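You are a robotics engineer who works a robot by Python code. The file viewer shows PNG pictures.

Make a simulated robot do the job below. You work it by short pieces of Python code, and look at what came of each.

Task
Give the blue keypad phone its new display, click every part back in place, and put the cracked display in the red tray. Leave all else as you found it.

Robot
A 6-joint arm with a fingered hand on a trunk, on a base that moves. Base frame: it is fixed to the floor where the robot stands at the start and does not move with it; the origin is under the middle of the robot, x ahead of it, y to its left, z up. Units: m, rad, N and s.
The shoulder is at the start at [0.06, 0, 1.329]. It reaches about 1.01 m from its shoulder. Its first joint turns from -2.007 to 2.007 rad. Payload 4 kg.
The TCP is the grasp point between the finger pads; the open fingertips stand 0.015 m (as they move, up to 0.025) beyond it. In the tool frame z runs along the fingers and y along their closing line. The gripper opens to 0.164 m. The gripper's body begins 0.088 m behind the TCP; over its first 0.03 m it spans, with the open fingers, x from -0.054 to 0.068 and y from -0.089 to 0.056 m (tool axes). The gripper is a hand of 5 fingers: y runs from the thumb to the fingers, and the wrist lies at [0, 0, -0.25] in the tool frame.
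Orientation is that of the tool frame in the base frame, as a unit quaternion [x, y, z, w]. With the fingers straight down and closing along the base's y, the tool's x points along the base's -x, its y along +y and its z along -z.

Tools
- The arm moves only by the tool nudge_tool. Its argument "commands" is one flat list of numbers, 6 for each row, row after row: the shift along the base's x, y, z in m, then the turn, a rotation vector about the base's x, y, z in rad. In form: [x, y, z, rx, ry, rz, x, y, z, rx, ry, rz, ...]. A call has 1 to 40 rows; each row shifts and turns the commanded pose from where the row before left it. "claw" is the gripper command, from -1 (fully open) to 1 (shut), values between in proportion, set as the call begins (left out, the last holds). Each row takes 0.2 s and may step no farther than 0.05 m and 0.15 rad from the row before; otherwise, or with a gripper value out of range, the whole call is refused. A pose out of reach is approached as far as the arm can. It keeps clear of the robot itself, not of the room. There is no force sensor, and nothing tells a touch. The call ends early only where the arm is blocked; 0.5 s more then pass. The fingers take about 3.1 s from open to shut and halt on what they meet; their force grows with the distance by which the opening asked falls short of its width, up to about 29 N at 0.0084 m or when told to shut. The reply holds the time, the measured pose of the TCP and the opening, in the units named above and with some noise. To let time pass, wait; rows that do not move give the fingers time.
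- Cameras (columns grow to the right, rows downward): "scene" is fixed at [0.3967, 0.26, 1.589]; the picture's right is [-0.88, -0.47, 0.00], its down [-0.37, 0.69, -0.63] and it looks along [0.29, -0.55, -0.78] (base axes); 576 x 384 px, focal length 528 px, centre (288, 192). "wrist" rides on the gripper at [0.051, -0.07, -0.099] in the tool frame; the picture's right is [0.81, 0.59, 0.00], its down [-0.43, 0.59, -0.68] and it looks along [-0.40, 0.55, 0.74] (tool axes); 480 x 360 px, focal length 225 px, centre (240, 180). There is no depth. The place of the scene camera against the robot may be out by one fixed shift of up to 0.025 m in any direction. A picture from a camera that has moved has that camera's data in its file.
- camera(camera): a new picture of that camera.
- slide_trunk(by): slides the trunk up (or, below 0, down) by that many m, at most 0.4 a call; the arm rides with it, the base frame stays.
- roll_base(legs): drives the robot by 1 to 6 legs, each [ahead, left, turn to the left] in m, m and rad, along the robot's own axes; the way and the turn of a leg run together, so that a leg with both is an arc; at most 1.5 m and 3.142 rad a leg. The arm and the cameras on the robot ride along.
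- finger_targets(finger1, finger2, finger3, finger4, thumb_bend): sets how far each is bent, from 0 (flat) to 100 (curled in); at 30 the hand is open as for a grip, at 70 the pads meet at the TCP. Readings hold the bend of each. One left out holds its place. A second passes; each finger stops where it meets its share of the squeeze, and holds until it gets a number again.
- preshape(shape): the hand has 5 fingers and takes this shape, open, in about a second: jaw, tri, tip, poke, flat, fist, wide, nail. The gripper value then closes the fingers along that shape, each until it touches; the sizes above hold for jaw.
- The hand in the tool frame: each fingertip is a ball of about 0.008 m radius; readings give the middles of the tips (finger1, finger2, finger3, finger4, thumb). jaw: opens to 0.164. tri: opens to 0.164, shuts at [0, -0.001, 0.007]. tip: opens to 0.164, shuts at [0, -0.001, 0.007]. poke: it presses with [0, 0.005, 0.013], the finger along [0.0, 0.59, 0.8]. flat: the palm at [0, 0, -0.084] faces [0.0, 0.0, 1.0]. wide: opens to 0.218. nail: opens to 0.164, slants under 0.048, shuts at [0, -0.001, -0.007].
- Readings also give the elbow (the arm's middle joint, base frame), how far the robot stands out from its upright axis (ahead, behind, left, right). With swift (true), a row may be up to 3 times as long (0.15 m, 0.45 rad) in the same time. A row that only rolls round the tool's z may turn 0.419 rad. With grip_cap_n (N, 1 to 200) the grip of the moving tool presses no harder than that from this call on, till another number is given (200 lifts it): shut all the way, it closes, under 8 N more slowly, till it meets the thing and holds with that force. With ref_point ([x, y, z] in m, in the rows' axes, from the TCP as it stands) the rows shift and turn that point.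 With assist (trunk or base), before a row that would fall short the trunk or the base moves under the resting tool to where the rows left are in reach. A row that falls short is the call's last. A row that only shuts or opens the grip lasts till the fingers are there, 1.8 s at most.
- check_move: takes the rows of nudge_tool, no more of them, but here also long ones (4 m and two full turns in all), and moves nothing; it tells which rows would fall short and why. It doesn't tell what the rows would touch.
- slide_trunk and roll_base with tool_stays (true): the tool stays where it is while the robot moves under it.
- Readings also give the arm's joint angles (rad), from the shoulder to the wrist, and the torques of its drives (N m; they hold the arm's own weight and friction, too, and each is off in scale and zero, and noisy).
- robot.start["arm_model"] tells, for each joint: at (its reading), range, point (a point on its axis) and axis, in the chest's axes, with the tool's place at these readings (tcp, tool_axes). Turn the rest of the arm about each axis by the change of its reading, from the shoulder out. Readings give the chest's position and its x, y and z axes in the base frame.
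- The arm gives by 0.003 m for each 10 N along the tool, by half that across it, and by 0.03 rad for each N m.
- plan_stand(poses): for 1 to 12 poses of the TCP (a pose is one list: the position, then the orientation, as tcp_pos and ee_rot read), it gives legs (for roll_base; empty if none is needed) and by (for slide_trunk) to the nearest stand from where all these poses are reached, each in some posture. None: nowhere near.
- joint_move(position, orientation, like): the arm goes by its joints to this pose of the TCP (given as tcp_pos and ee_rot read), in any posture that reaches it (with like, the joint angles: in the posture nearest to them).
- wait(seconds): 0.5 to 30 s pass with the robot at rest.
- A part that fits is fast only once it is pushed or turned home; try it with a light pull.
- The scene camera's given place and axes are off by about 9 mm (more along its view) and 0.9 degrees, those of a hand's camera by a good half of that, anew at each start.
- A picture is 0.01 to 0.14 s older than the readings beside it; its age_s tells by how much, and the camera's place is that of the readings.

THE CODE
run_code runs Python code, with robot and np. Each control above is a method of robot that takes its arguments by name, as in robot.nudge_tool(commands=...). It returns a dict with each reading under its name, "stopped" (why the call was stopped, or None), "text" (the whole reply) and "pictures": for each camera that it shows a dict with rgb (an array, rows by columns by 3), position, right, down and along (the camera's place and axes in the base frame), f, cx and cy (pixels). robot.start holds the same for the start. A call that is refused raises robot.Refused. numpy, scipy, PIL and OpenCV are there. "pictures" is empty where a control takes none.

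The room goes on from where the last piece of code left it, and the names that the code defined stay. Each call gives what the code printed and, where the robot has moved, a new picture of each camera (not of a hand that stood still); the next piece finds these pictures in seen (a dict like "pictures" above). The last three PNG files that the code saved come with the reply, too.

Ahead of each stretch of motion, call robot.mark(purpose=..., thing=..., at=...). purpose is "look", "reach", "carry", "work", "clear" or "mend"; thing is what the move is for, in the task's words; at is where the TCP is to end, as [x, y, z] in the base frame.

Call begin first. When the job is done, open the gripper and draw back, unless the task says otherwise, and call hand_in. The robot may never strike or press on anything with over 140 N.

Request:
begin()

```text
The code runs in /workdir/runs/start0.
clock: 0.0
tcp_pos: [0.3733, -0.3223, 1.0564]
ee_rot: [0.001, 1.0, 0.001, -0.001]
finger_gap: 0.1639
shape: jaw
bend: [30.0, 30.0, 30.0, 30.0, 30.0]
fingertips: [[0.086, -0.0277, 0.0066], [0.053, 0.0738, 0.0074], [-0.0529, 0.0734, 0.0075], [-0.085, -0.028, 0.007], [-0.0001, -0.0902, 0.0068]]
joint angles: [0.799, 0.473, 0.0, 2.093, 0.0, 0.576, -2.37]
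joint torques: [-0.89, -17.61, 0.85, -6.73, -0.08, -0.15, 0.13]
elbow: [0.1932, -0.141, 1.6268]
trunk travel left (down, up): [-0.857, 0.133]
robot x, y, heading: [-0.0014, 0.0001, -0.002]
stands out: [0.47, 0.308, 0.308, 0.421]
chest position: [0.0008, -0.0003, 1.329]
chest axes: [[1.0, 0.0, -0.0009], [0.0, 1.0, 0.0004], [0.0009, -0.0004, 1.0]]
at 0 s; pictures: scene, wrist
```

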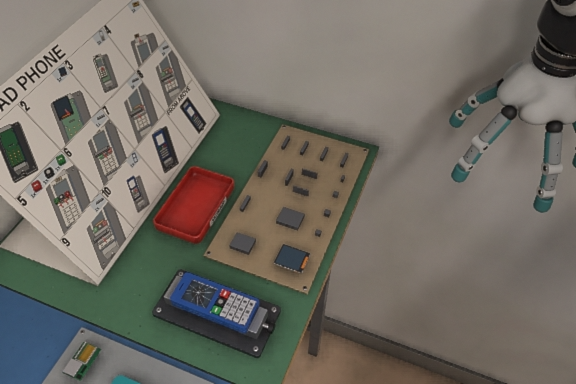

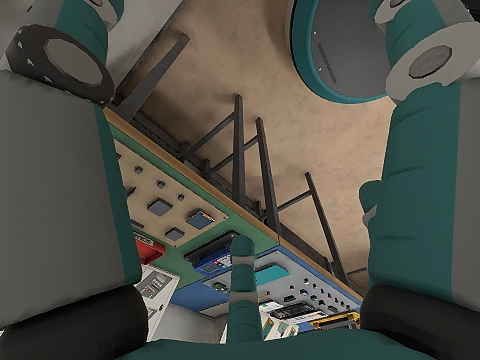

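```python
from PIL import Image
import cv2, json
print(robot.start.keys())
print(robot.start['text'])
print(robot.start['arm_model'])
p=robot.start['pictures']
for k in p: print(k,{a:b for a,b in p[k].items() if a!='rgb'})
def crop(rgb,box,s,name):
    im=Image.fromarray(np.asarray(rgb).astype('uint8')).crop(box)
    im=im.resize((int(im.width*s),int(im.height*s)),Image.LANCZOS); im.save(name); return im
crop(p['scene']['rgb'],(0,0,230,290),4,'a.png')
crop(p['scene']['rgb'],(130,110,390,384),4,'b.png')
```

```text
dict_keys(['stopped', 'text', 'clock', 'tcp_pos', 'ee_rot', 'finger_gap', 'shape', 'bend', 'fingertips', 'joint angles', 'joint torques', 'elbow', 'trunk travel left (down, up)', 'robot x, y, heading', 'stands out', 'chest position', 'chest axes', 'pictures', 'arm_model'])
clock: 0.0
tcp_pos: [0.3733, -0.3223, 1.0564]
ee_rot: [0.001, 1.0, 0.001, -0.001]
finger_gap: 0.1639
shape: jaw
bend: [30.0, 30.0, 30.0, 30.0, 30.0]
fingertips: [[0.086, -0.0277, 0.0066], [0.053, 0.0738, 0.0074], [-0.0529, 0.0734, 0.0075], [-0.085, -0.028, 0.007], [-0.0001, -0.0902, 0.0068]]
joint angles: [0.799, 0.473, 0.0, 2.093, 0.0, 0.576, -2.37]
joint torques: [-0.89, -17.61, 0.85, -6.73, -0.08, -0.15, 0.13]
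elbow: [0.1932, -0.141, 1.6268]
trunk travel left (down, up): [-0.857, 0.133]
robot x, y, heading: [-0.0014, 0.0001, -0.002]
stands out: [0.47, 0.308, 0.308, 0.421]
chest position: [0.0008, -0.0003, 1.329]
chest axes: [[1.0, 0.0, -0.0009], [0.0, 1.0, 0.0004], [0.0009, -0.0004, 1.0]]
{'at': [0.80006, 0.47333, 0.0, 2.09248, -0.00035, 0.57596, -2.37051], 'range': [[-1.95477, 1.95477], [-0.31416, 2.70526], [0.0, 0.0], [0.03491, 2.56563], [-2.86234, 2.86234], [-1.41372, 1.41372], [-3.00197, 3.00197]], 'point': [[0.0589, 0.0005, -0.0996], [0.0588, 0.0006, 0.0004], [0.0924, -0.034, 0.0946], [0.1948, -0.1395, 0.2968], [0.2667, -0.2135, 0.2096], [0.3712, -0.321, -0.0208], [0.3712, -0.3211, -0.0908]], 'axis': [[0.0009, -0.0004, -1.0], [0.7173, 0.6967, 0.0003], [0.0, 0.0, 0.0], [0.7173, 0.6967, 0.0003], [0.3802, -0.391, -0.8382], [0.7171, 0.697, 0.0001], [0.0007, -0.0005, -1.0]], 'slides': [False, False, False, False, False, False, False], 'tcp': [0.3714, -0.3212, -0.2708], 'tool_axes': [[-1.0, 0.0, -0.0007], [0.0, 1.0, -0.0005], [0.0007, -0.0005, -1.0]]}
scene {'position': array([0.3967, 0.26  , 1.589 ]), 'right': array([-0.8829, -0.4696,  0.    ]), 'down': array([-0.3661,  0.6883, -0.6263]), 'along': array([ 0.2941, -0.5529, -0.7796]), 'f': 527.5, 'cx': 288.0, 'cy': 192.0, 'age_s': 0.063}
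wrist {'position': array([ 0.3236, -0.3914,  1.1563]), 'right': array([-8.088e-01,  5.881e-01,  3.000e-04]), 'down': array([0.4329, 0.5951, 0.6771]), 'along': array([ 0.398 ,  0.5478, -0.7359]), 'f': 224.6, 'cx': 240.0, 'cy': 180.0, 'age_s': 0.023}
at 0 s; pictures: a.png, b.png
```

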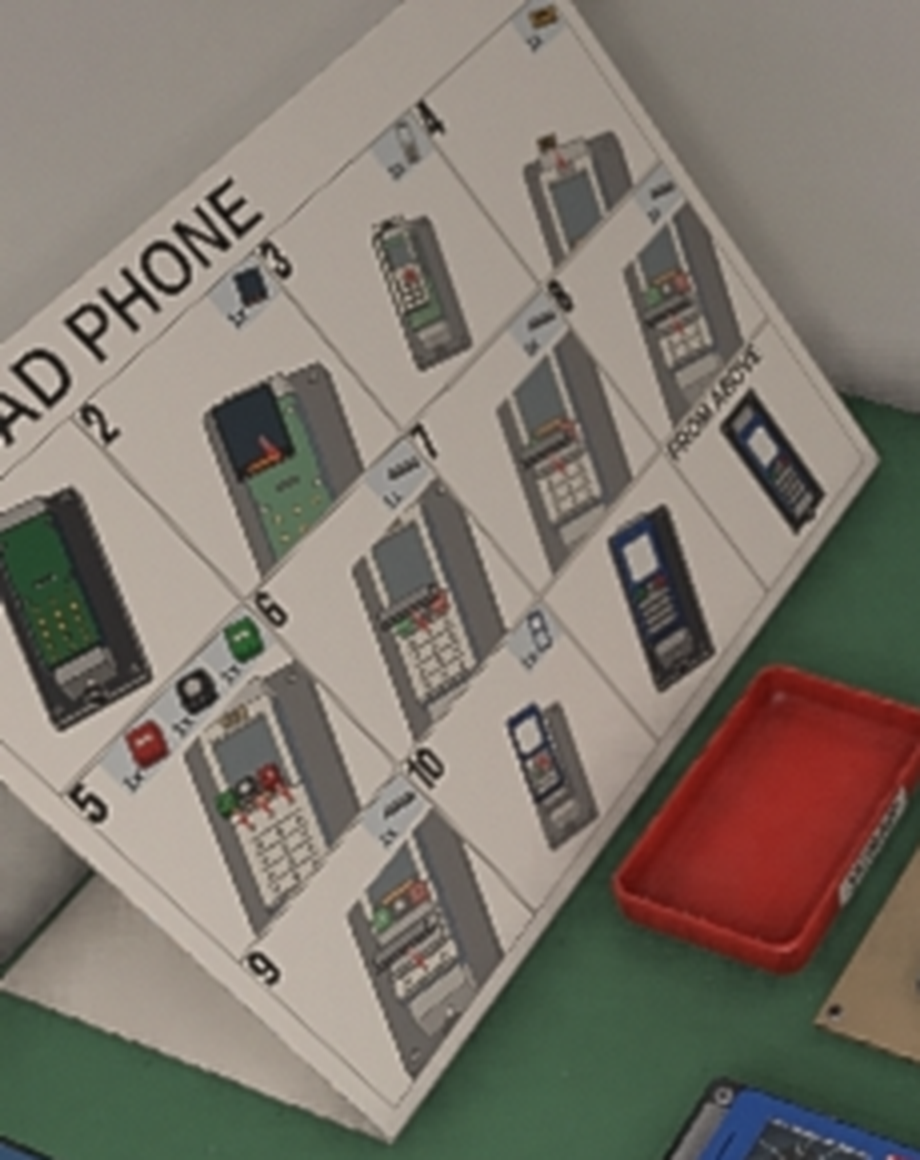

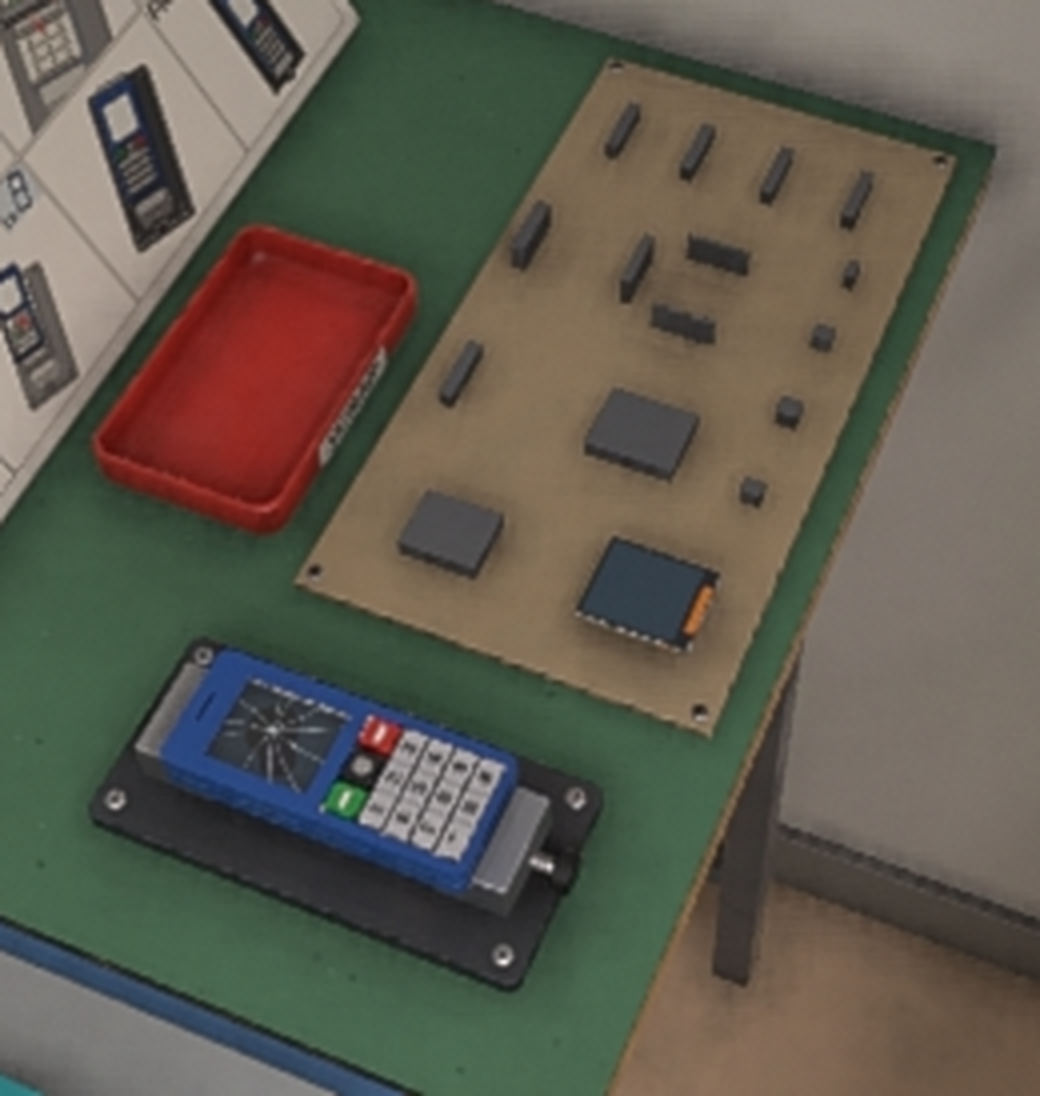

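```python
def grab(cam,n=8):
    ps=[robot.camera(camera=cam) for i in range(n)]
    P=dict(ps[-1]['pictures'][cam])
    P['rgb']=np.mean([q['pictures'][cam]['rgb'].astype(float) for q in ps],0)
    for k in ['position','right','down','along']:
        P[k]=np.mean([q['pictures'][cam][k] for q in ps],0)
    P['tcp']=np.mean([q['tcp_pos'] for q in ps],0)
    qs=np.array([q['ee_rot'] for q in ps]); qs*=np.sign(qs@qs[0])[:,None]
    P['q']=qs.mean(0)/np.linalg.norm(qs.mean(0))
    P['tips']=np.mean([q['fingertips'] for q in ps],0)
    P['last']=ps[-1]
    return P
S0=grab('scene',16); W0=grab('wrist',8)
print(S0['last']['text'])
crop(S0['rgb'],(145,255,295,365),7,'a.png')
crop(S0['rgb'],(200,115,375,300),6,'b.png')
crop(W0['rgb'],(100,130,380,350),4,'c.png')
```

```text
Traceback (most recent call last):
  File "code2", line 14, in <module>
    S0=grab('scene',16); W0=grab('wrist',8)
  File "code2", line 8, in grab
    P['tcp']=np.mean([q['tcp_pos'] for q in ps],0)
                      ~^^^^^^^^^^^
KeyError: 'tcp_pos'
at 0 s; pictures: none, as the robot has not moved
```

```python
r=robot.camera(camera='scene'); print(r.keys(), r['text'])
def grab(cam,n=8):
    ps=[robot.camera(camera=cam) for i in range(n)]
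    P=dict(ps[-1]['pictures'][cam])
    P['rgb']=np.mean([q['pictures'][cam]['rgb'].astype(float) for q in ps],0)
    for k in ['position','right','down','along']:
        P[k]=np.mean([q['pictures'][cam][k] for q in ps],0)
    P['all']=[q['pictures'][cam] for q in ps]
    return P
S0=grab('scene',16); W0=grab('wrist',8)
print([ (np.round(q['position'],4)) for q in W0['all']])
crop(S0['rgb'],(145,255,295,365),7,'a.png')
crop(S0['rgb'],(200,115,375,300),6,'b.png')
crop(W0['rgb'],(100,130,380,350),4,'c.png')
```

```text
dict_keys(['stopped', 'text', 'taken', 'pictures']) taken
[array([ 0.3236, -0.3914,  1.1563]), array([ 0.3236, -0.3914,  1.1563]), array([ 0.3236, -0.3914,  1.1563]), array([ 0.3236, -0.3914,  1.1563]), array([ 0.3236, -0.3914,  1.1563]), array([ 0.3236, -0.3914,  1.1563]), array([ 0.3236, -0.3914,  1.1563]), array([ 0.3236, -0.3914,  1.1563])]
at 0 s; pictures: a.png, b.png, c.png
```

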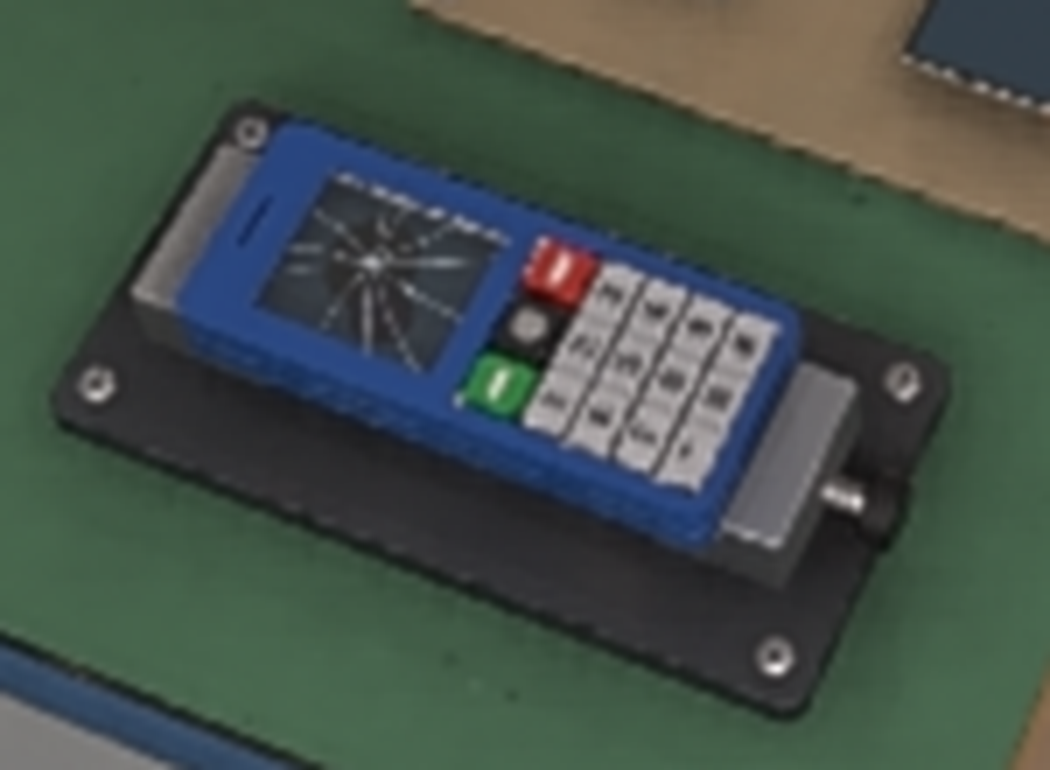

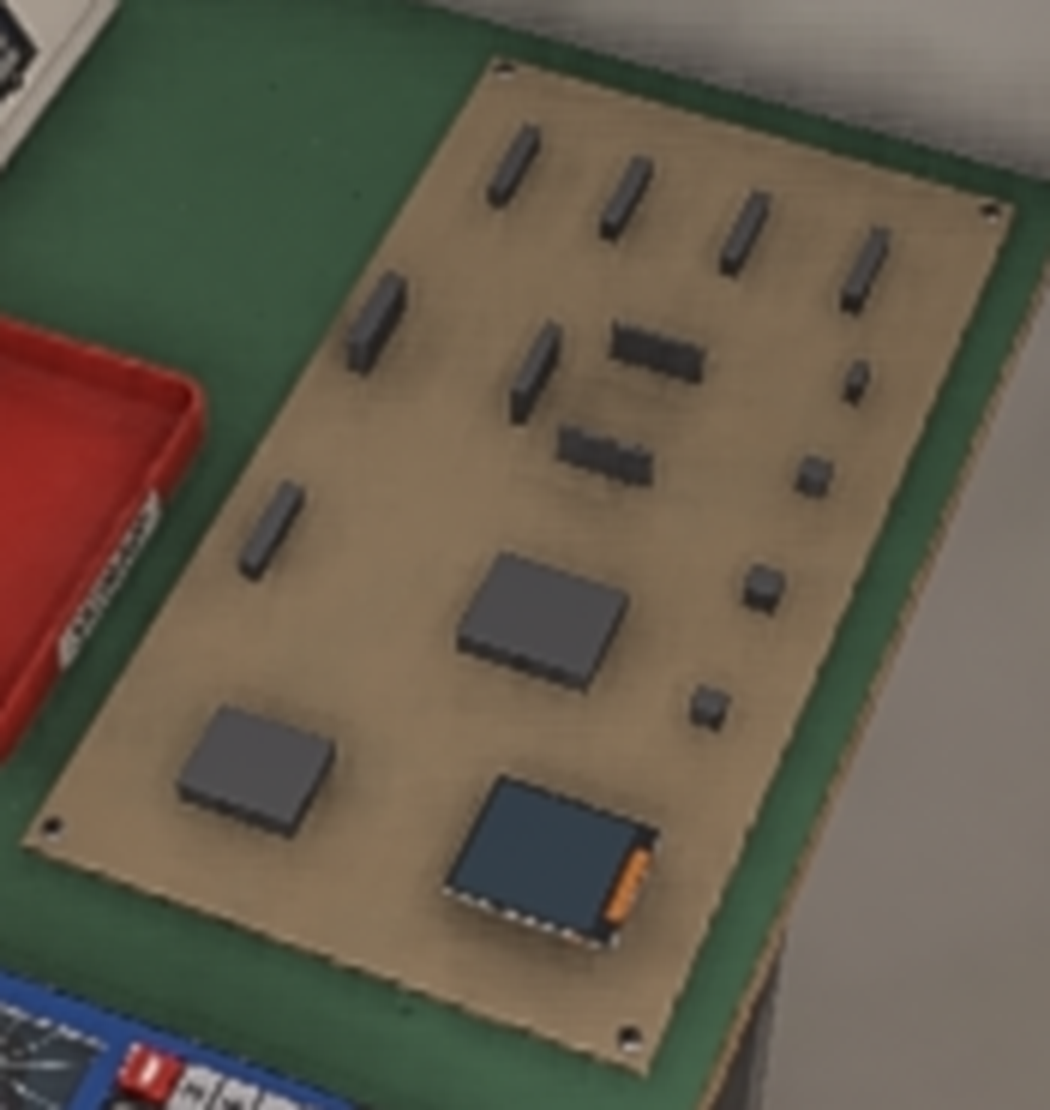

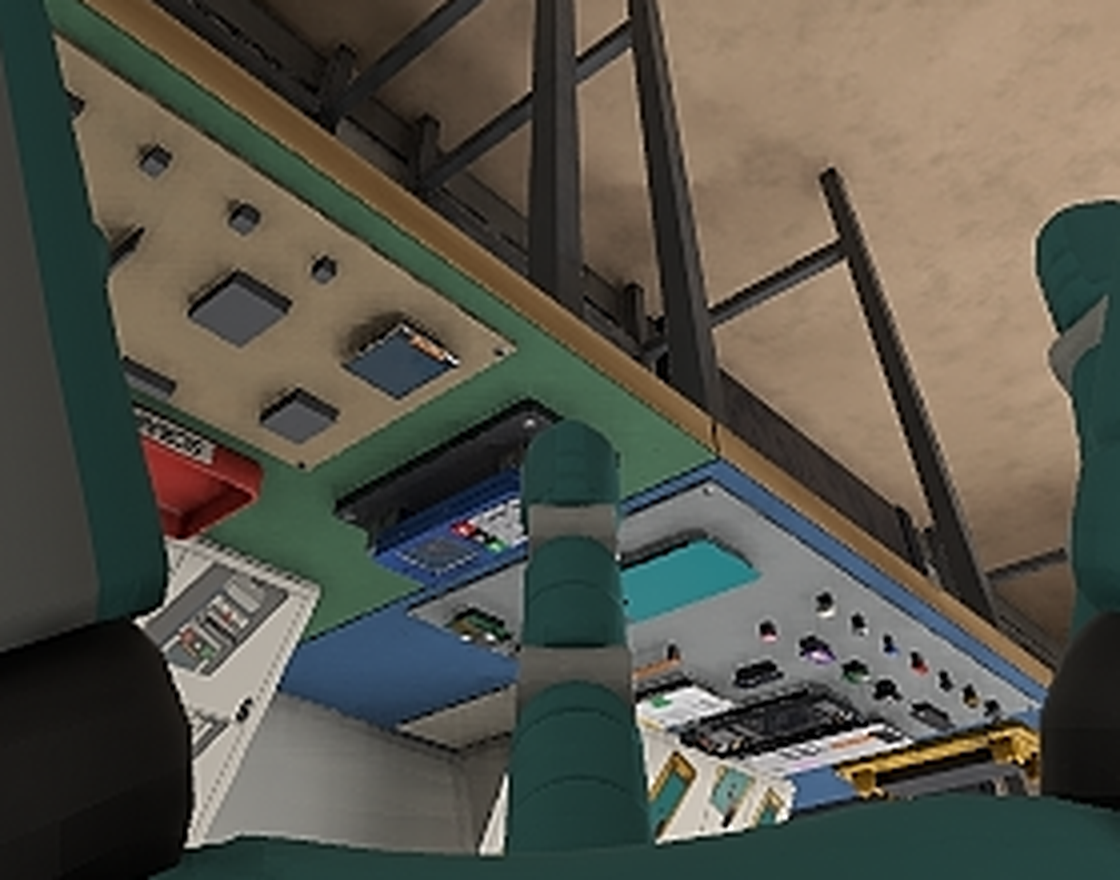

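```python
from scipy.spatial.transform import Rotation as Rot
from scipy.optimize import least_squares
np.set_printoptions(precision=4,suppress=True,linewidth=160)
def ray(P,uv):
    d=P['along']+P['right']*(uv[0]-P['cx'])/P['f']+P['down']*(uv[1]-P['cy'])/P['f']
    return np.array(P['position']),d/np.linalg.norm(d)
def onz(P,uv,z):
    o,d=ray(P,uv); return o+d*(z-o[2])/d[2]
def proj(P,X):
    X=np.asarray(X,float)-P['position']; z=X@P['along']
    return np.stack([P['cx']+P['f']*(X@P['right'])/z,P['cy']+P['f']*(X@P['down'])/z],-1)
def tri(obs):
    A=np.zeros((3,3));b=np.zeros(3)
    for P,uv in obs:
        o,d=ray(P,uv);M=np.eye(3)-np.outer(d,d);A+=M;b+=M@o
    X=np.linalg.solve(A,b)
    return X,[np.round(proj(P,X)-uv,1) for P,uv in obs]
sb=lambda x,y:np.array([200+x/6,115+y/6]); sa=lambda x,y:np.array([145+x/7,255+y/7]); wc=lambda x,y:np.array([100+x/4,130+y/4])
for n,a,b in [('screw1',sb(629,1037),wc(500,352)),('screw2',sb(51,826),wc(301,465)),('ped3',sb(710,700),wc(324,272)),('ped2',sb(765,580),wc(245,219)),('ped1',sb(816,470),wc(155,163)),('sq',sb(543,612),wc(238,313)),('sq2',sb(258,763),wc(298,421)),('redkey',sa(561,268),wc(463,529)),('green',sa(500,383),wc(495,546)),('holder screw',sa(902,383),wc(529,422)),('crack',sa(373,262),wc(428,555))]:
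    print(n,*tri([(S0,a),(W0,b)]))
def homog(rgb,src,size,name):
    H=cv2.getPerspectiveTransform(np.float32(src)-0.5,np.float32([[0,0],[size[0],0],[size[0],size[1]],[0,size[1]]]))
    im=cv2.warpPerspective(rgb.astype(np.float32),H,size,flags=cv2.INTER_LANCZOS4)
    Image.fromarray(np.clip(im*1.3,0,255).astype('uint8')).save(name)
crop(S0['rgb'],(0,90,130,280),6,'a.png')
crop(S0['rgb'],(80,0,225,190),6,'b.png')
```

```text
screw1 [ 0.5647 -0.1034  0.8626] [array([-2.4, -3.3]), array([ 2.7, -1.3])]
screw2 [ 0.7311 -0.0882  0.8621] [array([-1.5, -3.4]), array([ 2.4, -1.3])]
ped3 [ 0.5897 -0.2044  0.8681] [array([-1.6, -2.8]), array([ 2.7, -1.2])]
ped2 [ 0.5935 -0.2489  0.8679] [array([-1.3, -2.6]), array([ 2.7, -1.2])]
ped1 [ 0.5977 -0.2926  0.8683] [array([-1.3, -2.8]), array([ 3.3, -1.3])]
sq [ 0.644  -0.2091  0.8691] [array([-1.4, -2.9]), array([ 2.7, -1.2])]
sq2 [ 0.6891 -0.128   0.8691] [array([-1.5, -3.1]), array([ 2.4, -1.2])]
redkey [ 0.6545 -0.0231  0.8993] [array([-2. , -3.5]), array([ 2.3, -1.3])]
green [0.6522 0.0045 0.899 ] [array([-2.3, -3.9]), array([ 2.4, -1.3])]
holder screw [ 0.5883 -0.0474  0.8659] [array([-2.4, -3.4]), array([ 2.5, -1.2])]
crack [ 0.6927 -0.0081  0.897 ] [array([-2.5, -4.8]), array([ 3. , -1.7])]
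at 0 s; pictures: a.png, b.png
```

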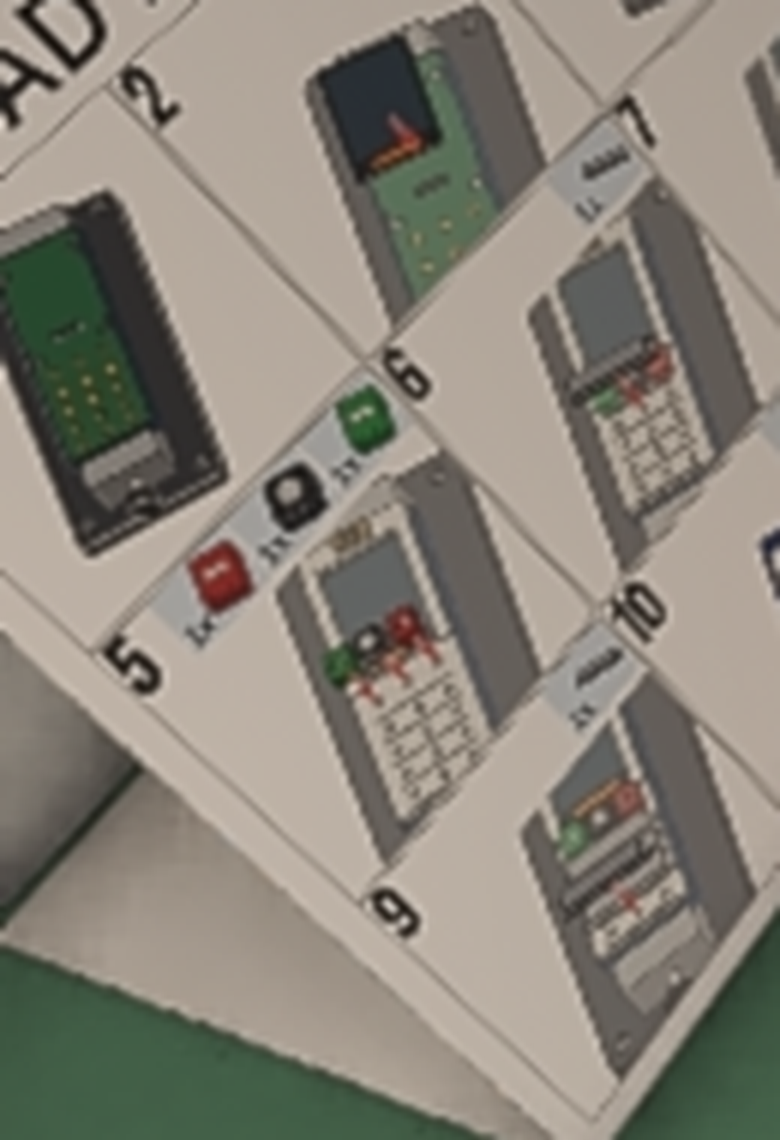

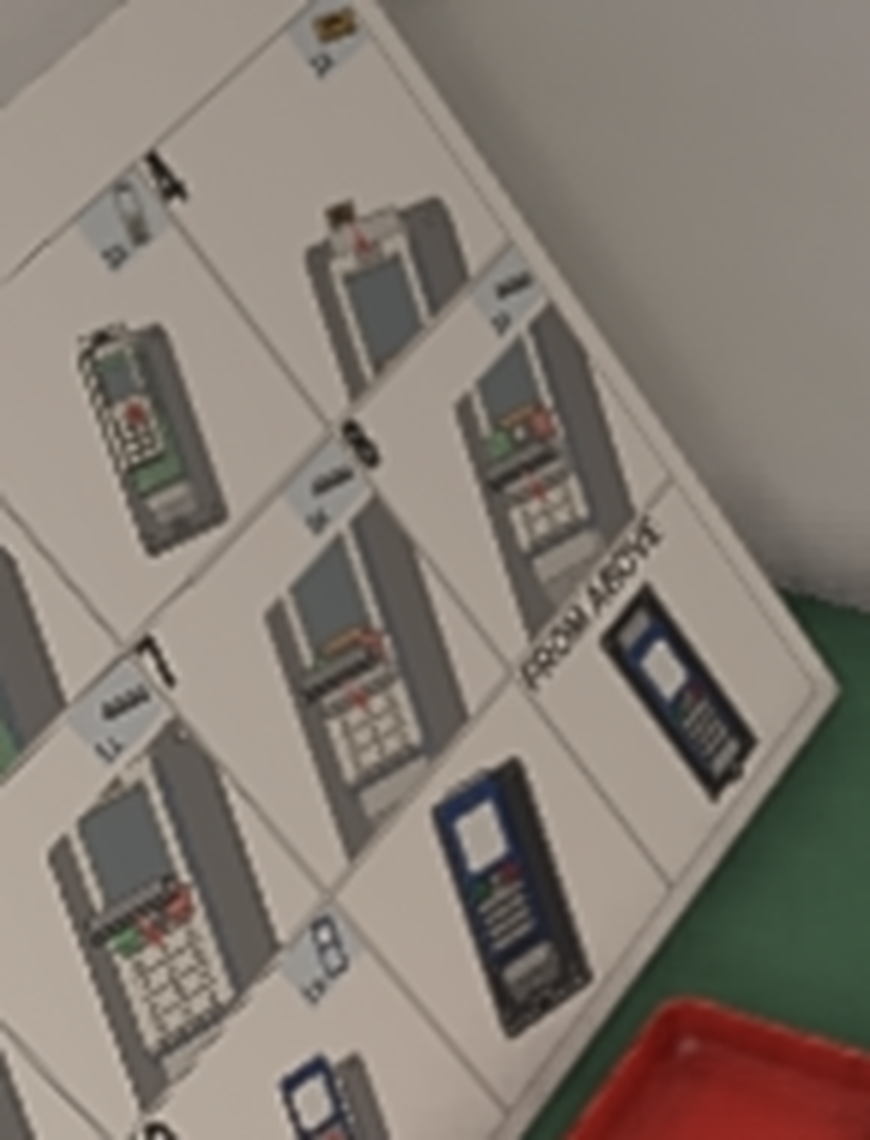

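```python
src=np.float32([(62,149.7),(136.3,70.8),(192,147.5),(99.7,277)])-0.5
cw,ch=330,300
dst=np.float32([(cw,ch),(3*cw,ch),(3*cw,3*ch),(0,3*ch)])+[10,60]
H=cv2.getPerspectiveTransform(src,np.float32(dst))
im=cv2.warpPerspective(S0['rgb'].astype(np.float32),H,(4*cw+20,3*ch+80),flags=cv2.INTER_LANCZOS4)
Image.fromarray(np.clip(im*1.35,0,255).astype('uint8')).save('a.png')
from PIL import ImageDraw
def ortho(P,z,xr,yr,ppm,name=None,grid=0.01,gain=1.2,lines=True):
    # picture up = +x, picture left = +y
    xs=np.arange(xr[1],xr[0],-1/ppm)-0.5/ppm; ys=np.arange(yr[1],yr[0],-1/ppm)-0.5/ppm
    X=np.stack(np.broadcast_arrays(xs[:,None],ys[None,:],z),-1)
    uv=(proj(P,X)-0.5).astype(np.float32)
    im=cv2.remap(np.asarray(P['rgb'],np.float32),uv[...,0],uv[...,1],cv2.INTER_CUBIC)
    im=Image.fromarray(np.clip(im*gain,0,255).astype('uint8'))
    d=ImageDraw.Draw(im,'RGBA')
    for x in np.arange(np.ceil(xr[0]/grid)*grid,xr[1],grid):
        v=(xr[1]-x)*ppm; d.line([(0,v),(im.width if lines else 8,v)],fill=(255,255,0,60 if lines else 255)); d.text((1,v-10),'%.3f'%x,fill=(255,255,0,255))
    for y in np.arange(np.ceil(yr[0]/grid)*grid,yr[1],grid):
        u=(yr[1]-y)*ppm; d.line([(u,0),(u,im.height if lines else 8)],fill=(255,255,0,60 if lines else 255)); d.text((u+2,1),'%.3f'%y,fill=(255,255,0,255))
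    if name: im.save(name)
    return im
ortho(S0,0.869,(0.53,0.87),(-0.42,0.08),2400,'b.png',grid=0.02)
ortho(S0,0.897,(0.57,0.76),(-0.07,0.05),5000,'c.png',grid=0.01)
```

```text
at 0 s; pictures: a.png, b.png, c.png
```

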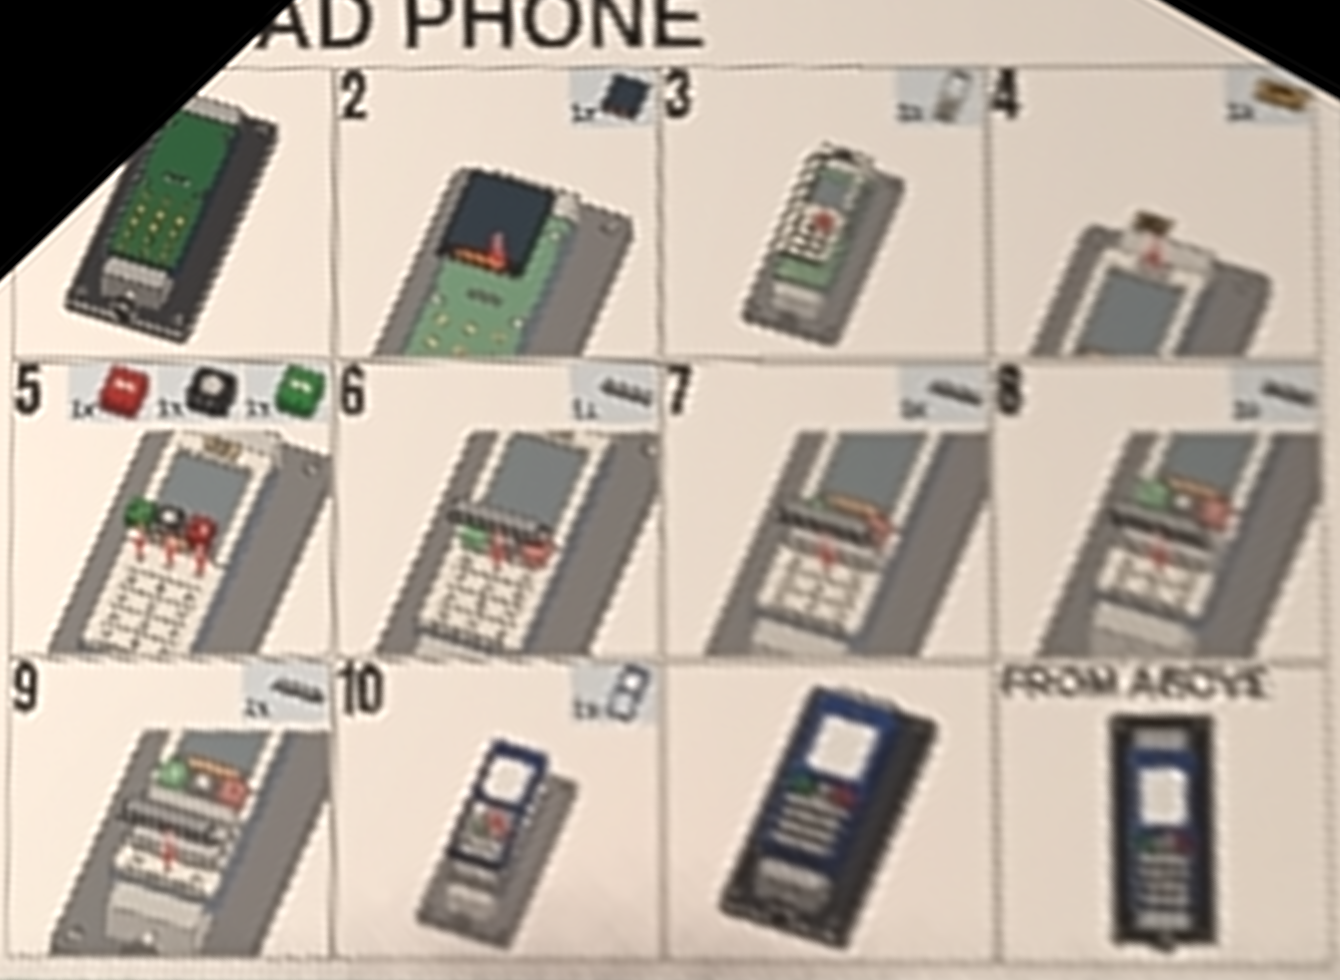

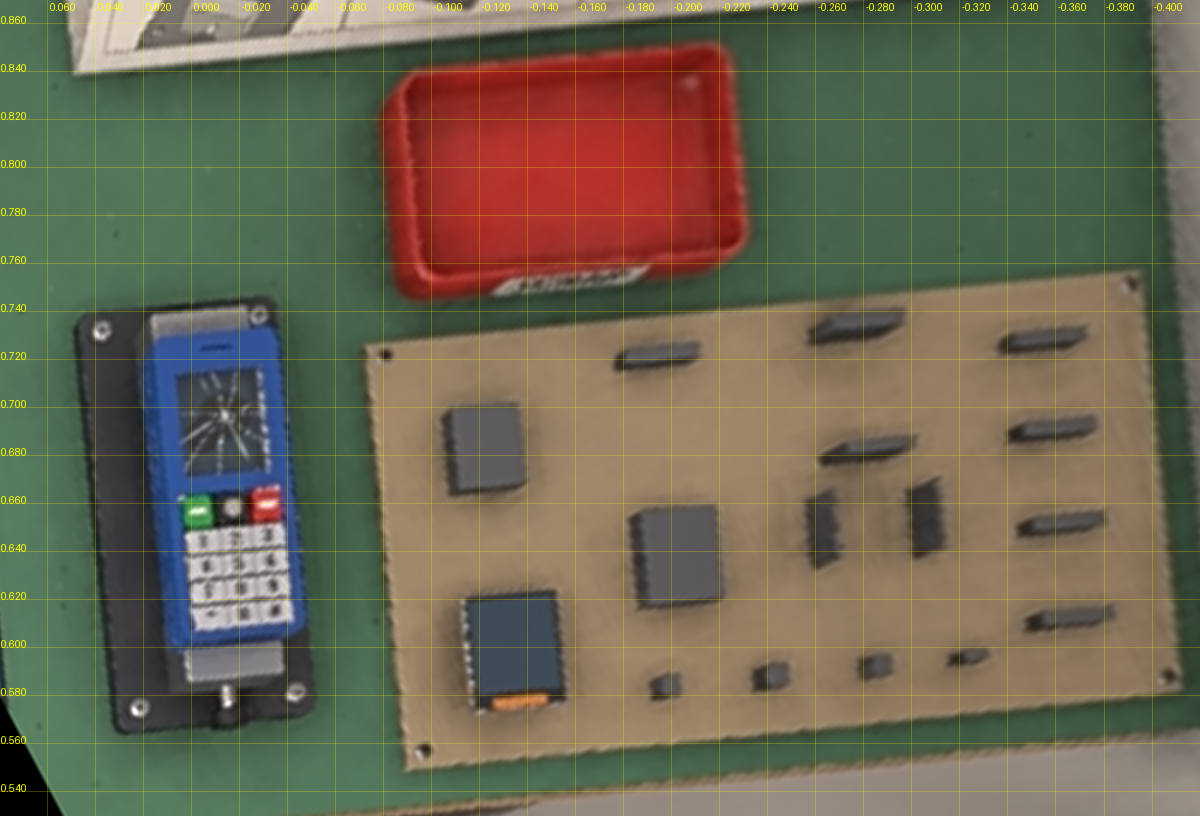

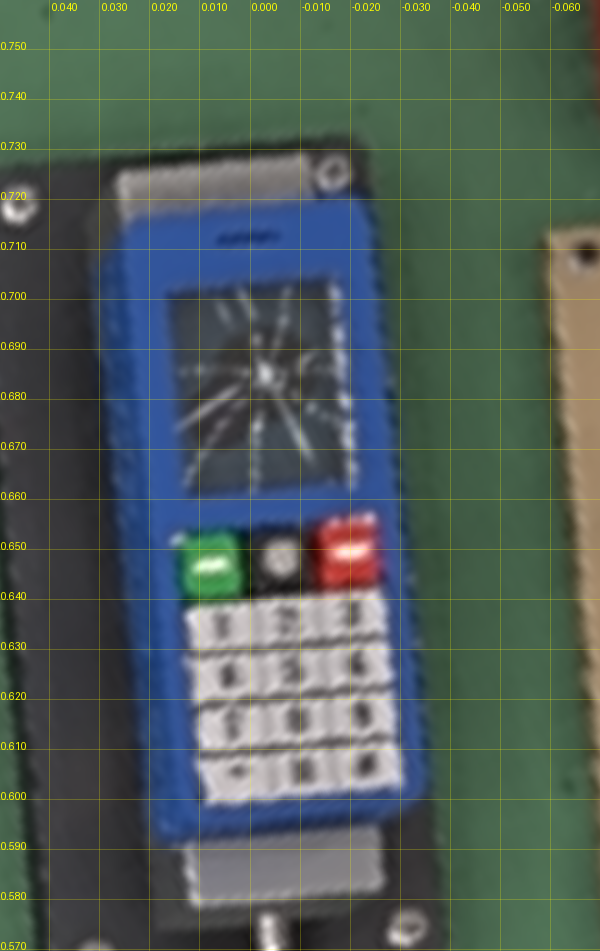

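```python
R0=Rot.from_quat([0,1,0,0])
def Rt(yaw): return Rot.from_euler('z',yaw)*R0
YAW=np.radians(5.3)
q=Rt(YAW).as_quat().tolist()
poses=[[0.655,-0.005,0.90]+q,[0.68,-0.28,0.88]+q,[0.79,-0.15,0.88]+q,[0.73,-0.36,0.88]+q,[0.585,-0.2,0.88]+q,[0.6,-0.135,0.95]+q]
print(robot.plan_stand(poses=poses)['text'])
p0=np.array(robot.start['tcp_pos'])
for P_ in poses:
    print(P_[:3],robot.check_move(commands=list(np.array(P_[:3])-p0)+[0,0,YAW])['text'])
crop(W0['rgb'],(0,0,480,360),2.5,'a.png')
crop(S0['rgb'],(430,0,576,230),4,'b.png')
```

```text
legs: [[0.15, -0.075, 0.0]]
by: -0.1
[0.655, -0.005, 0.9] every row is in reach
fingertips at the last pose, as now bent (base frame): [[0.572, -0.04, 0.894], [0.594, 0.063, 0.894], [0.7, 0.073, 0.894], [0.741, -0.024, 0.894], [0.662, -0.094, 0.894]]
[0.68, -0.28, 0.88] every row is in reach
fingertips at the last pose, as now bent (base frame): [[0.597, -0.315, 0.874], [0.619, -0.212, 0.874], [0.725, -0.202, 0.874], [0.766, -0.299, 0.874], [0.687, -0.369, 0.874]]
[0.79, -0.15, 0.88] would fall short: row 1 (row 1: the arm is stretched; short by 0.011 m and 0.0 rad; the last pose is in reach with the trunk moved by -0.05 m; with assist the robot looks for a place from which the rows are in reach)
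fingertips at the last pose, as now bent (base frame): [[0.707, -0.185, 0.874], [0.729, -0.082, 0.874], [0.835, -0.072, 0.874], [0.876, -0.169, 0.874], [0.797, -0.239, 0.874]]
[0.73, -0.36, 0.88] would fall short: row 1 (row 1: the arm is stretched; short by 0.026 m and 0.0 rad; the last pose is in reach with the trunk moved by -0.15 m; with assist the robot looks for a place from which the rows are in reach)
fingertips at the last pose, as now bent (base frame): [[0.647, -0.395, 0.874], [0.669, -0.292, 0.874], [0.775, -0.282, 0.874], [0.816, -0.379, 0.874], [0.737, -0.449, 0.874]]
[0.585, -0.2, 0.88] every row is in reach
fingertips at the last pose, as now bent (base frame): [[0.502, -0.235, 0.874], [0.524, -0.132, 0.874], [0.63, -0.122, 0.874], [0.671, -0.219, 0.874], [0.592, -0.289, 0.874]]
[0.6, -0.135, 0.95] every row is in reach
fingertips at the last pose, as now bent (base frame): [[0.517, -0.17, 0.944], [0.539, -0.067, 0.944], [0.645, -0.057, 0.944], [0.686, -0.154, 0.944], [0.607, -0.224, 0.944]]
at 0 s; pictures: scene, wrist, a.png, b.png
```

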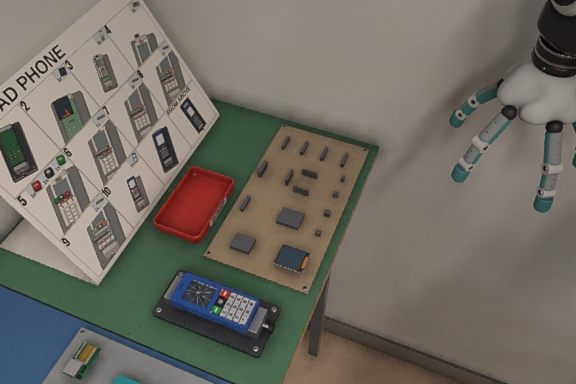

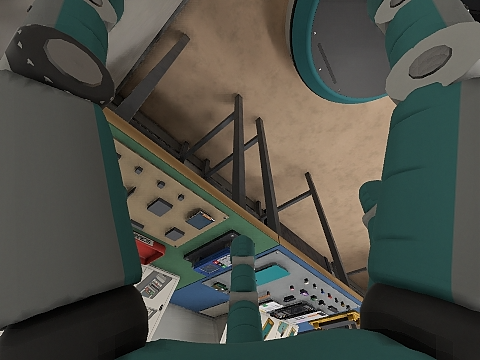

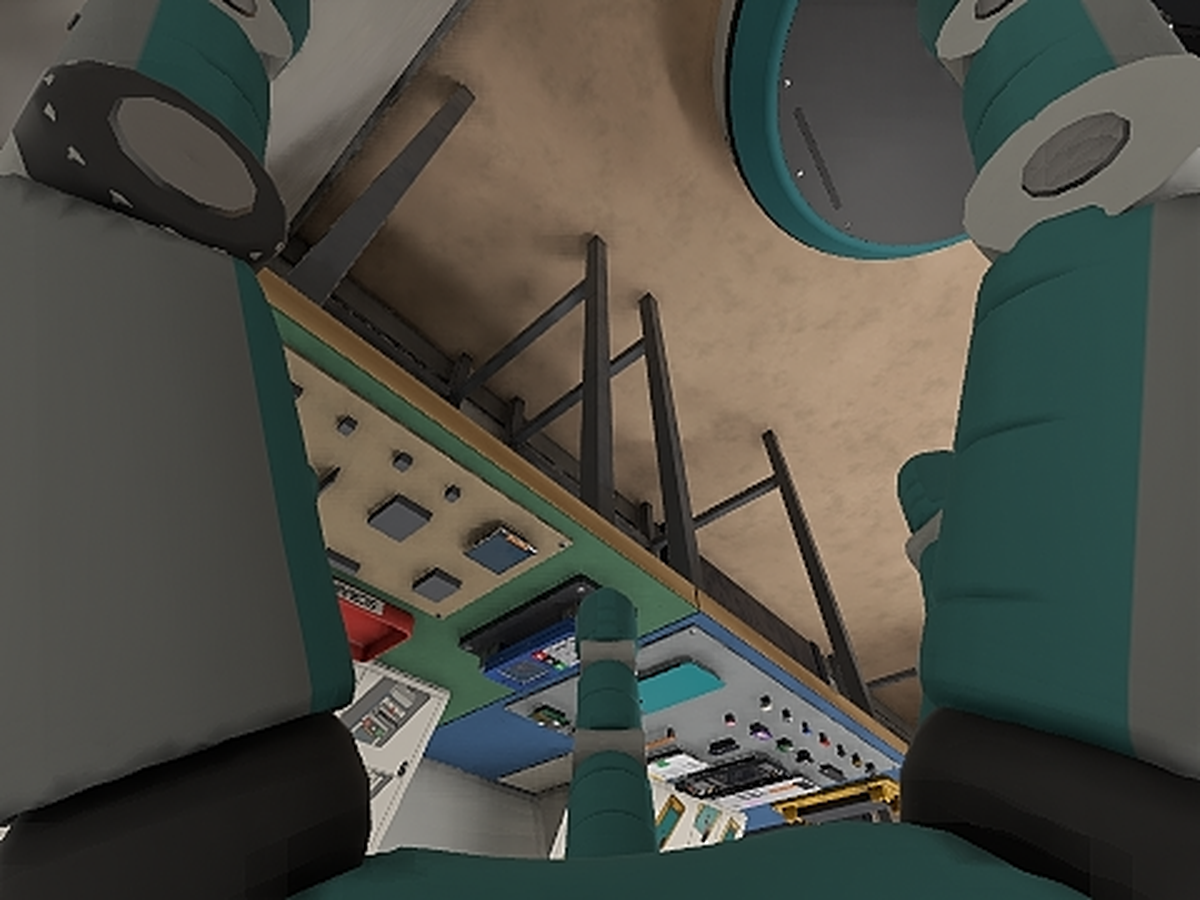

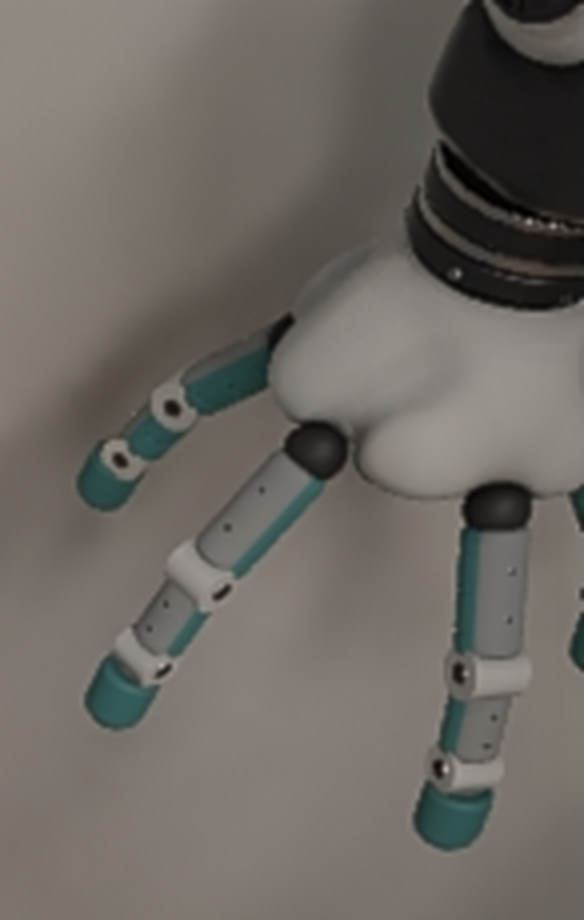

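```python
for uv in [(325,332),(445,383),(380,358)]: print('wall foot',onz(S0,uv,0.0))
print('leg foot scene',onz(S0,(313,355),0))
for uv in [(465/2.5,88/2.5),(597/2.5,237/2.5),(648/2.5,295/2.5),(770/2.5,432/2.5),(470/2.5,0),(290/2.5,230/2.5)]: print('floor wrist',onz(W0,uv,0.0))
for uv in [(379,146),(283,383),(219,99)]: print('table',onz(S0,uv,0.86))
# sheet plane: bottom edge and stand
for uv in [(98.3,283),(219.7,115),(0,247)]: print('sheet',onz(S0,uv,0.86))
```

```text
wall foot [ 0.6235 -0.4173  0.    ]
wall foot [ 0.2369 -0.4402  0.    ]
wall foot [ 0.4372 -0.4204  0.    ]
leg foot scene [ 0.6239 -0.3319  0.    ]
floor wrist [ 0.6326 -0.369   0.    ]
floor wrist [ 0.6009 -0.02    0.    ]
floor wrist [0.5859 0.1522 0.    ]
floor wrist [0.5362 0.6875 0.    ]
floor wrist [ 0.5391 -0.4504  0.    ]
floor wrist [ 1.1029 -0.403   0.    ]
table [ 0.5714 -0.4378  0.86  ]
table [0.5198 0.0432 0.86  ]
table [ 0.9132 -0.4076  0.86  ]
sheet [0.8471 0.0421 0.86  ]
sheet [ 0.886  -0.3677  0.86  ]
sheet [1.0334 0.0661 0.86  ]
at 0 s; pictures: none, as the robot has not moved
```

```python
robot.mark(purpose='reach',thing='front cover of the blue keypad phone',at=[0.655,-0.005,0.90])
r=robot.roll_base(legs=[[0.12,0.03,0]]); print(r['text'])
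W1=grab('wrist',6)
r=robot.preshape(shape='tri'); print(r['text'])
W1b=grab('wrist',6)
print(W1['position'],W1b['position'],W1b['along'])
```

```text
clock: 1.9
tcp_pos: [0.4989, -0.2907, 1.0561]
ee_rot: [-0.002, 1.0, 0.0, -0.001]
finger_gap: 0.1639
shape: jaw
bend: [30.0, 30.0, 30.0, 30.0, 30.0]
fingertips: [[0.086, -0.0277, 0.0066], [0.053, 0.0738, 0.0074], [-0.0529, 0.0734, 0.0075], [-0.085, -0.028, 0.007], [-0.0001, -0.0902, 0.0068]]
joint angles: [0.799, 0.475, 0.0, 2.091, -0.002, 0.578, -2.37]
joint torques: [-0.09, -18.79, 0.09, -6.05, -0.11, 0.03, 0.1]
elbow: [0.3224, -0.108, 1.6263]
trunk travel left (down, up): [-0.857, 0.133]
robot x, y, heading: [0.123, 0.0312, 0.003]
stands out: [0.471, 0.335, 0.308, 0.421]
chest position: [0.1247, 0.0298, 1.3281]
chest axes: [[1.0, 0.0039, -0.0012], [-0.0039, 1.0, 0.0004], [0.0012, -0.0003, 1.0]]
clock: 2.8
tcp_pos: [0.4984, -0.2908, 1.0562]
ee_rot: [-0.002, 1.0, 0.0, -0.001]
finger_gap: 0.1639
shape: tri
bend: [10.0, 30.0, 30.0, 10.0, 20.0]
fingertips: [[0.1072, -0.0359, -0.0071], [0.053, 0.0738, 0.0074], [-0.0529, 0.0734, 0.0075], [-0.108, -0.0347, -0.0074], [-0.0001, -0.0902, 0.0068]]
joint angles: [0.799, 0.475, 0.0, 2.091, -0.002, 0.578, -2.37]
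joint torques: [-0.18, -18.29, 0.3, -6.64, -0.02, -0.04, 0.04]
elbow: [0.3224, -0.108, 1.6263]
trunk travel left (down, up): [-0.857, 0.133]
robot x, y, heading: [0.123, 0.0312, 0.003]
stands out: [0.494, 0.335, 0.308, 0.422]
chest position: [0.1242, 0.0297, 1.3281]
chest axes: [[1.0, 0.0038, -0.0009], [-0.0038, 1.0, 0.0004], [0.0009, -0.0004, 1.0]]
[ 0.4474 -0.361   1.1548] [ 0.4477 -0.3612  1.156 ] [ 0.395   0.5513 -0.735 ]
at 3 s; pictures: scene, wrist
```

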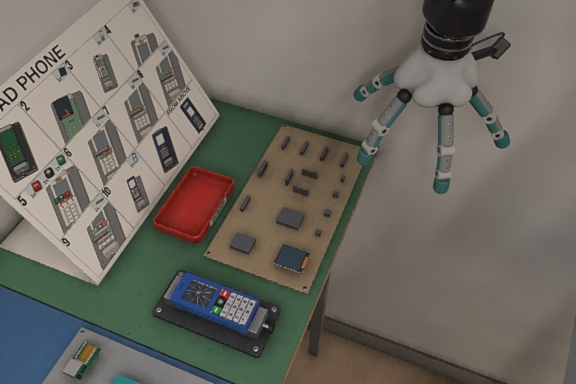

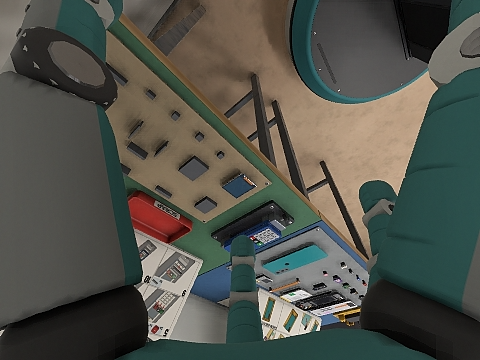

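```python
LOG=[]
class St: pass
st=St(); st.p=np.array([0.4986,-0.2908,1.0561]); st.R=Rot.from_quat([-0.002,1,0,-0.0005])
def rows_to(wps,R=None,step=0.03,rstep=0.1,ease=True):
    pts=np.array([st.p]+[np.array(w,float) for w in wps])
    seg=np.linalg.norm(np.diff(pts,axis=0),axis=1); L=seg.sum()
    rv=(R*st.R.inv()).as_rotvec() if R is not None else np.zeros(3)
    k=1.5 if ease else 1.0
    n=int(max(1,np.ceil(k*L/step-1e-9),np.ceil(k*np.linalg.norm(rv)/rstep)))
    t=np.linspace(0,1,n+1); s=3*t**2-2*t**3 if ease else t
    c=np.r_[0,np.cumsum(seg)]
    Q=np.stack([np.interp(s*L,c,pts[:,i]) for i in range(3)],1) if L>1e-9 else np.tile(pts[0],(n+1,1))
    return np.c_[np.diff(Q,axis=0),np.diff(s)[:,None]*rv]
def send(rows,show=True,**kw):
    rows=np.array(rows,float).reshape(-1,6)
    r=robot.nudge_tool(commands=[float(x) for x in rows.ravel()],**kw)
    st.p=st.p+rows[:,:3].sum(0)
    for w in rows: st.R=Rot.from_rotvec(w[3:])*st.R
    st.r=r; LOG.append((st.p.copy(),st.R,{k:v for k,v in r.items() if k!='pictures'}))
    if show: rep(r)
    return r
def rep(r):
    print('cmd',st.p,'tcp',r['tcp_pos'],'d(mm)',np.round((np.array(r['tcp_pos'])-st.p)*1e3,1),'rot err',np.round((Rot.from_quat(r['ee_rot'])*st.R.inv()).as_rotvec(),3),'gap',r['finger_gap'],'stopped',r['stopped'])
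    print('   tips',r['fingertips'],'tq',r['joint torques'],'trunk',r['trunk travel left (down, up)'])
def go(*wps,R=None,step=0.03,ease=True,hold=0,**kw):
    rows=rows_to(wps,R,step,ease=ease)
    if hold: rows=np.r_[rows,np.zeros((hold,6))]
    return send(rows,**kw)
def claw(g): return float(np.clip(1-g/0.082,-1,1))
def snap(n=6):
    P=grab('wrist',n); P['r']={k:v for k,v in st.r.items() if k!='pictures'}; P['cmd']=(st.p.copy(),st.R); return P
r=go([0.625,-0.19,0.985],R=Rt(YAW),step=0.04)
print(r['text'])
W2=snap(); S2=grab('scene',6)
crop(W2['rgb'],(90,0,400,350),3.4,'a.png')
```

```text
cmd [ 0.625 -0.19   0.985] tcp [0.6237, -0.1909, 0.9841] d(mm) [-1.3 -0.9 -0.9] rot err [-0.002  0.002 -0.   ] gap 0.1636 stopped None
   tips [[0.1122, -0.0372, -0.0109], [0.053, 0.0738, 0.0074], [-0.0529, 0.0734, 0.0075], [-0.1132, -0.0364, -0.011], [-0.0001, -0.0902, 0.0068]] tq [0.22, -21.99, 0.16, -5.86, 0.03, -0.04, -0.04] trunk [-0.857, 0.133]
clock: 5.3
tcp_pos: [0.6237, -0.1909, 0.9841]
ee_rot: [-0.046, 0.999, -0.001, -0.001]
finger_gap: 0.1636
shape: tri
bend: [0.0, 30.0, 30.0, 0.0, 30.0]
fingertips: [[0.1122, -0.0372, -0.0109], [0.053, 0.0738, 0.0074], [-0.0529, 0.0734, 0.0075], [-0.1132, -0.0364, -0.011], [-0.0001, -0.0902, 0.0068]]
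joint angles: [0.468, 0.717, 0.0, 1.916, -0.007, 0.508, -2.122]
joint torques: [0.22, -21.99, 0.16, -5.86, 0.03, -0.04, -0.04]
elbow: [0.4191, -0.0865, 1.5706]
joints allow a turn about the tool's z of: [5.061, -0.873]
trunk travel left (down, up): [-0.857, 0.133]
robot x, y, heading: [0.123, 0.0312, 0.003]
stands out: [0.629, 0.335, 0.308, 0.323]
chest position: [0.125, 0.0301, 1.3281]
chest axes: [[1.0, 0.0039, -0.0015], [-0.0039, 1.0, 0.0001], [0.0015, -0.0001, 1.0]]
at 5 s; pictures: scene, wrist, a.png
```

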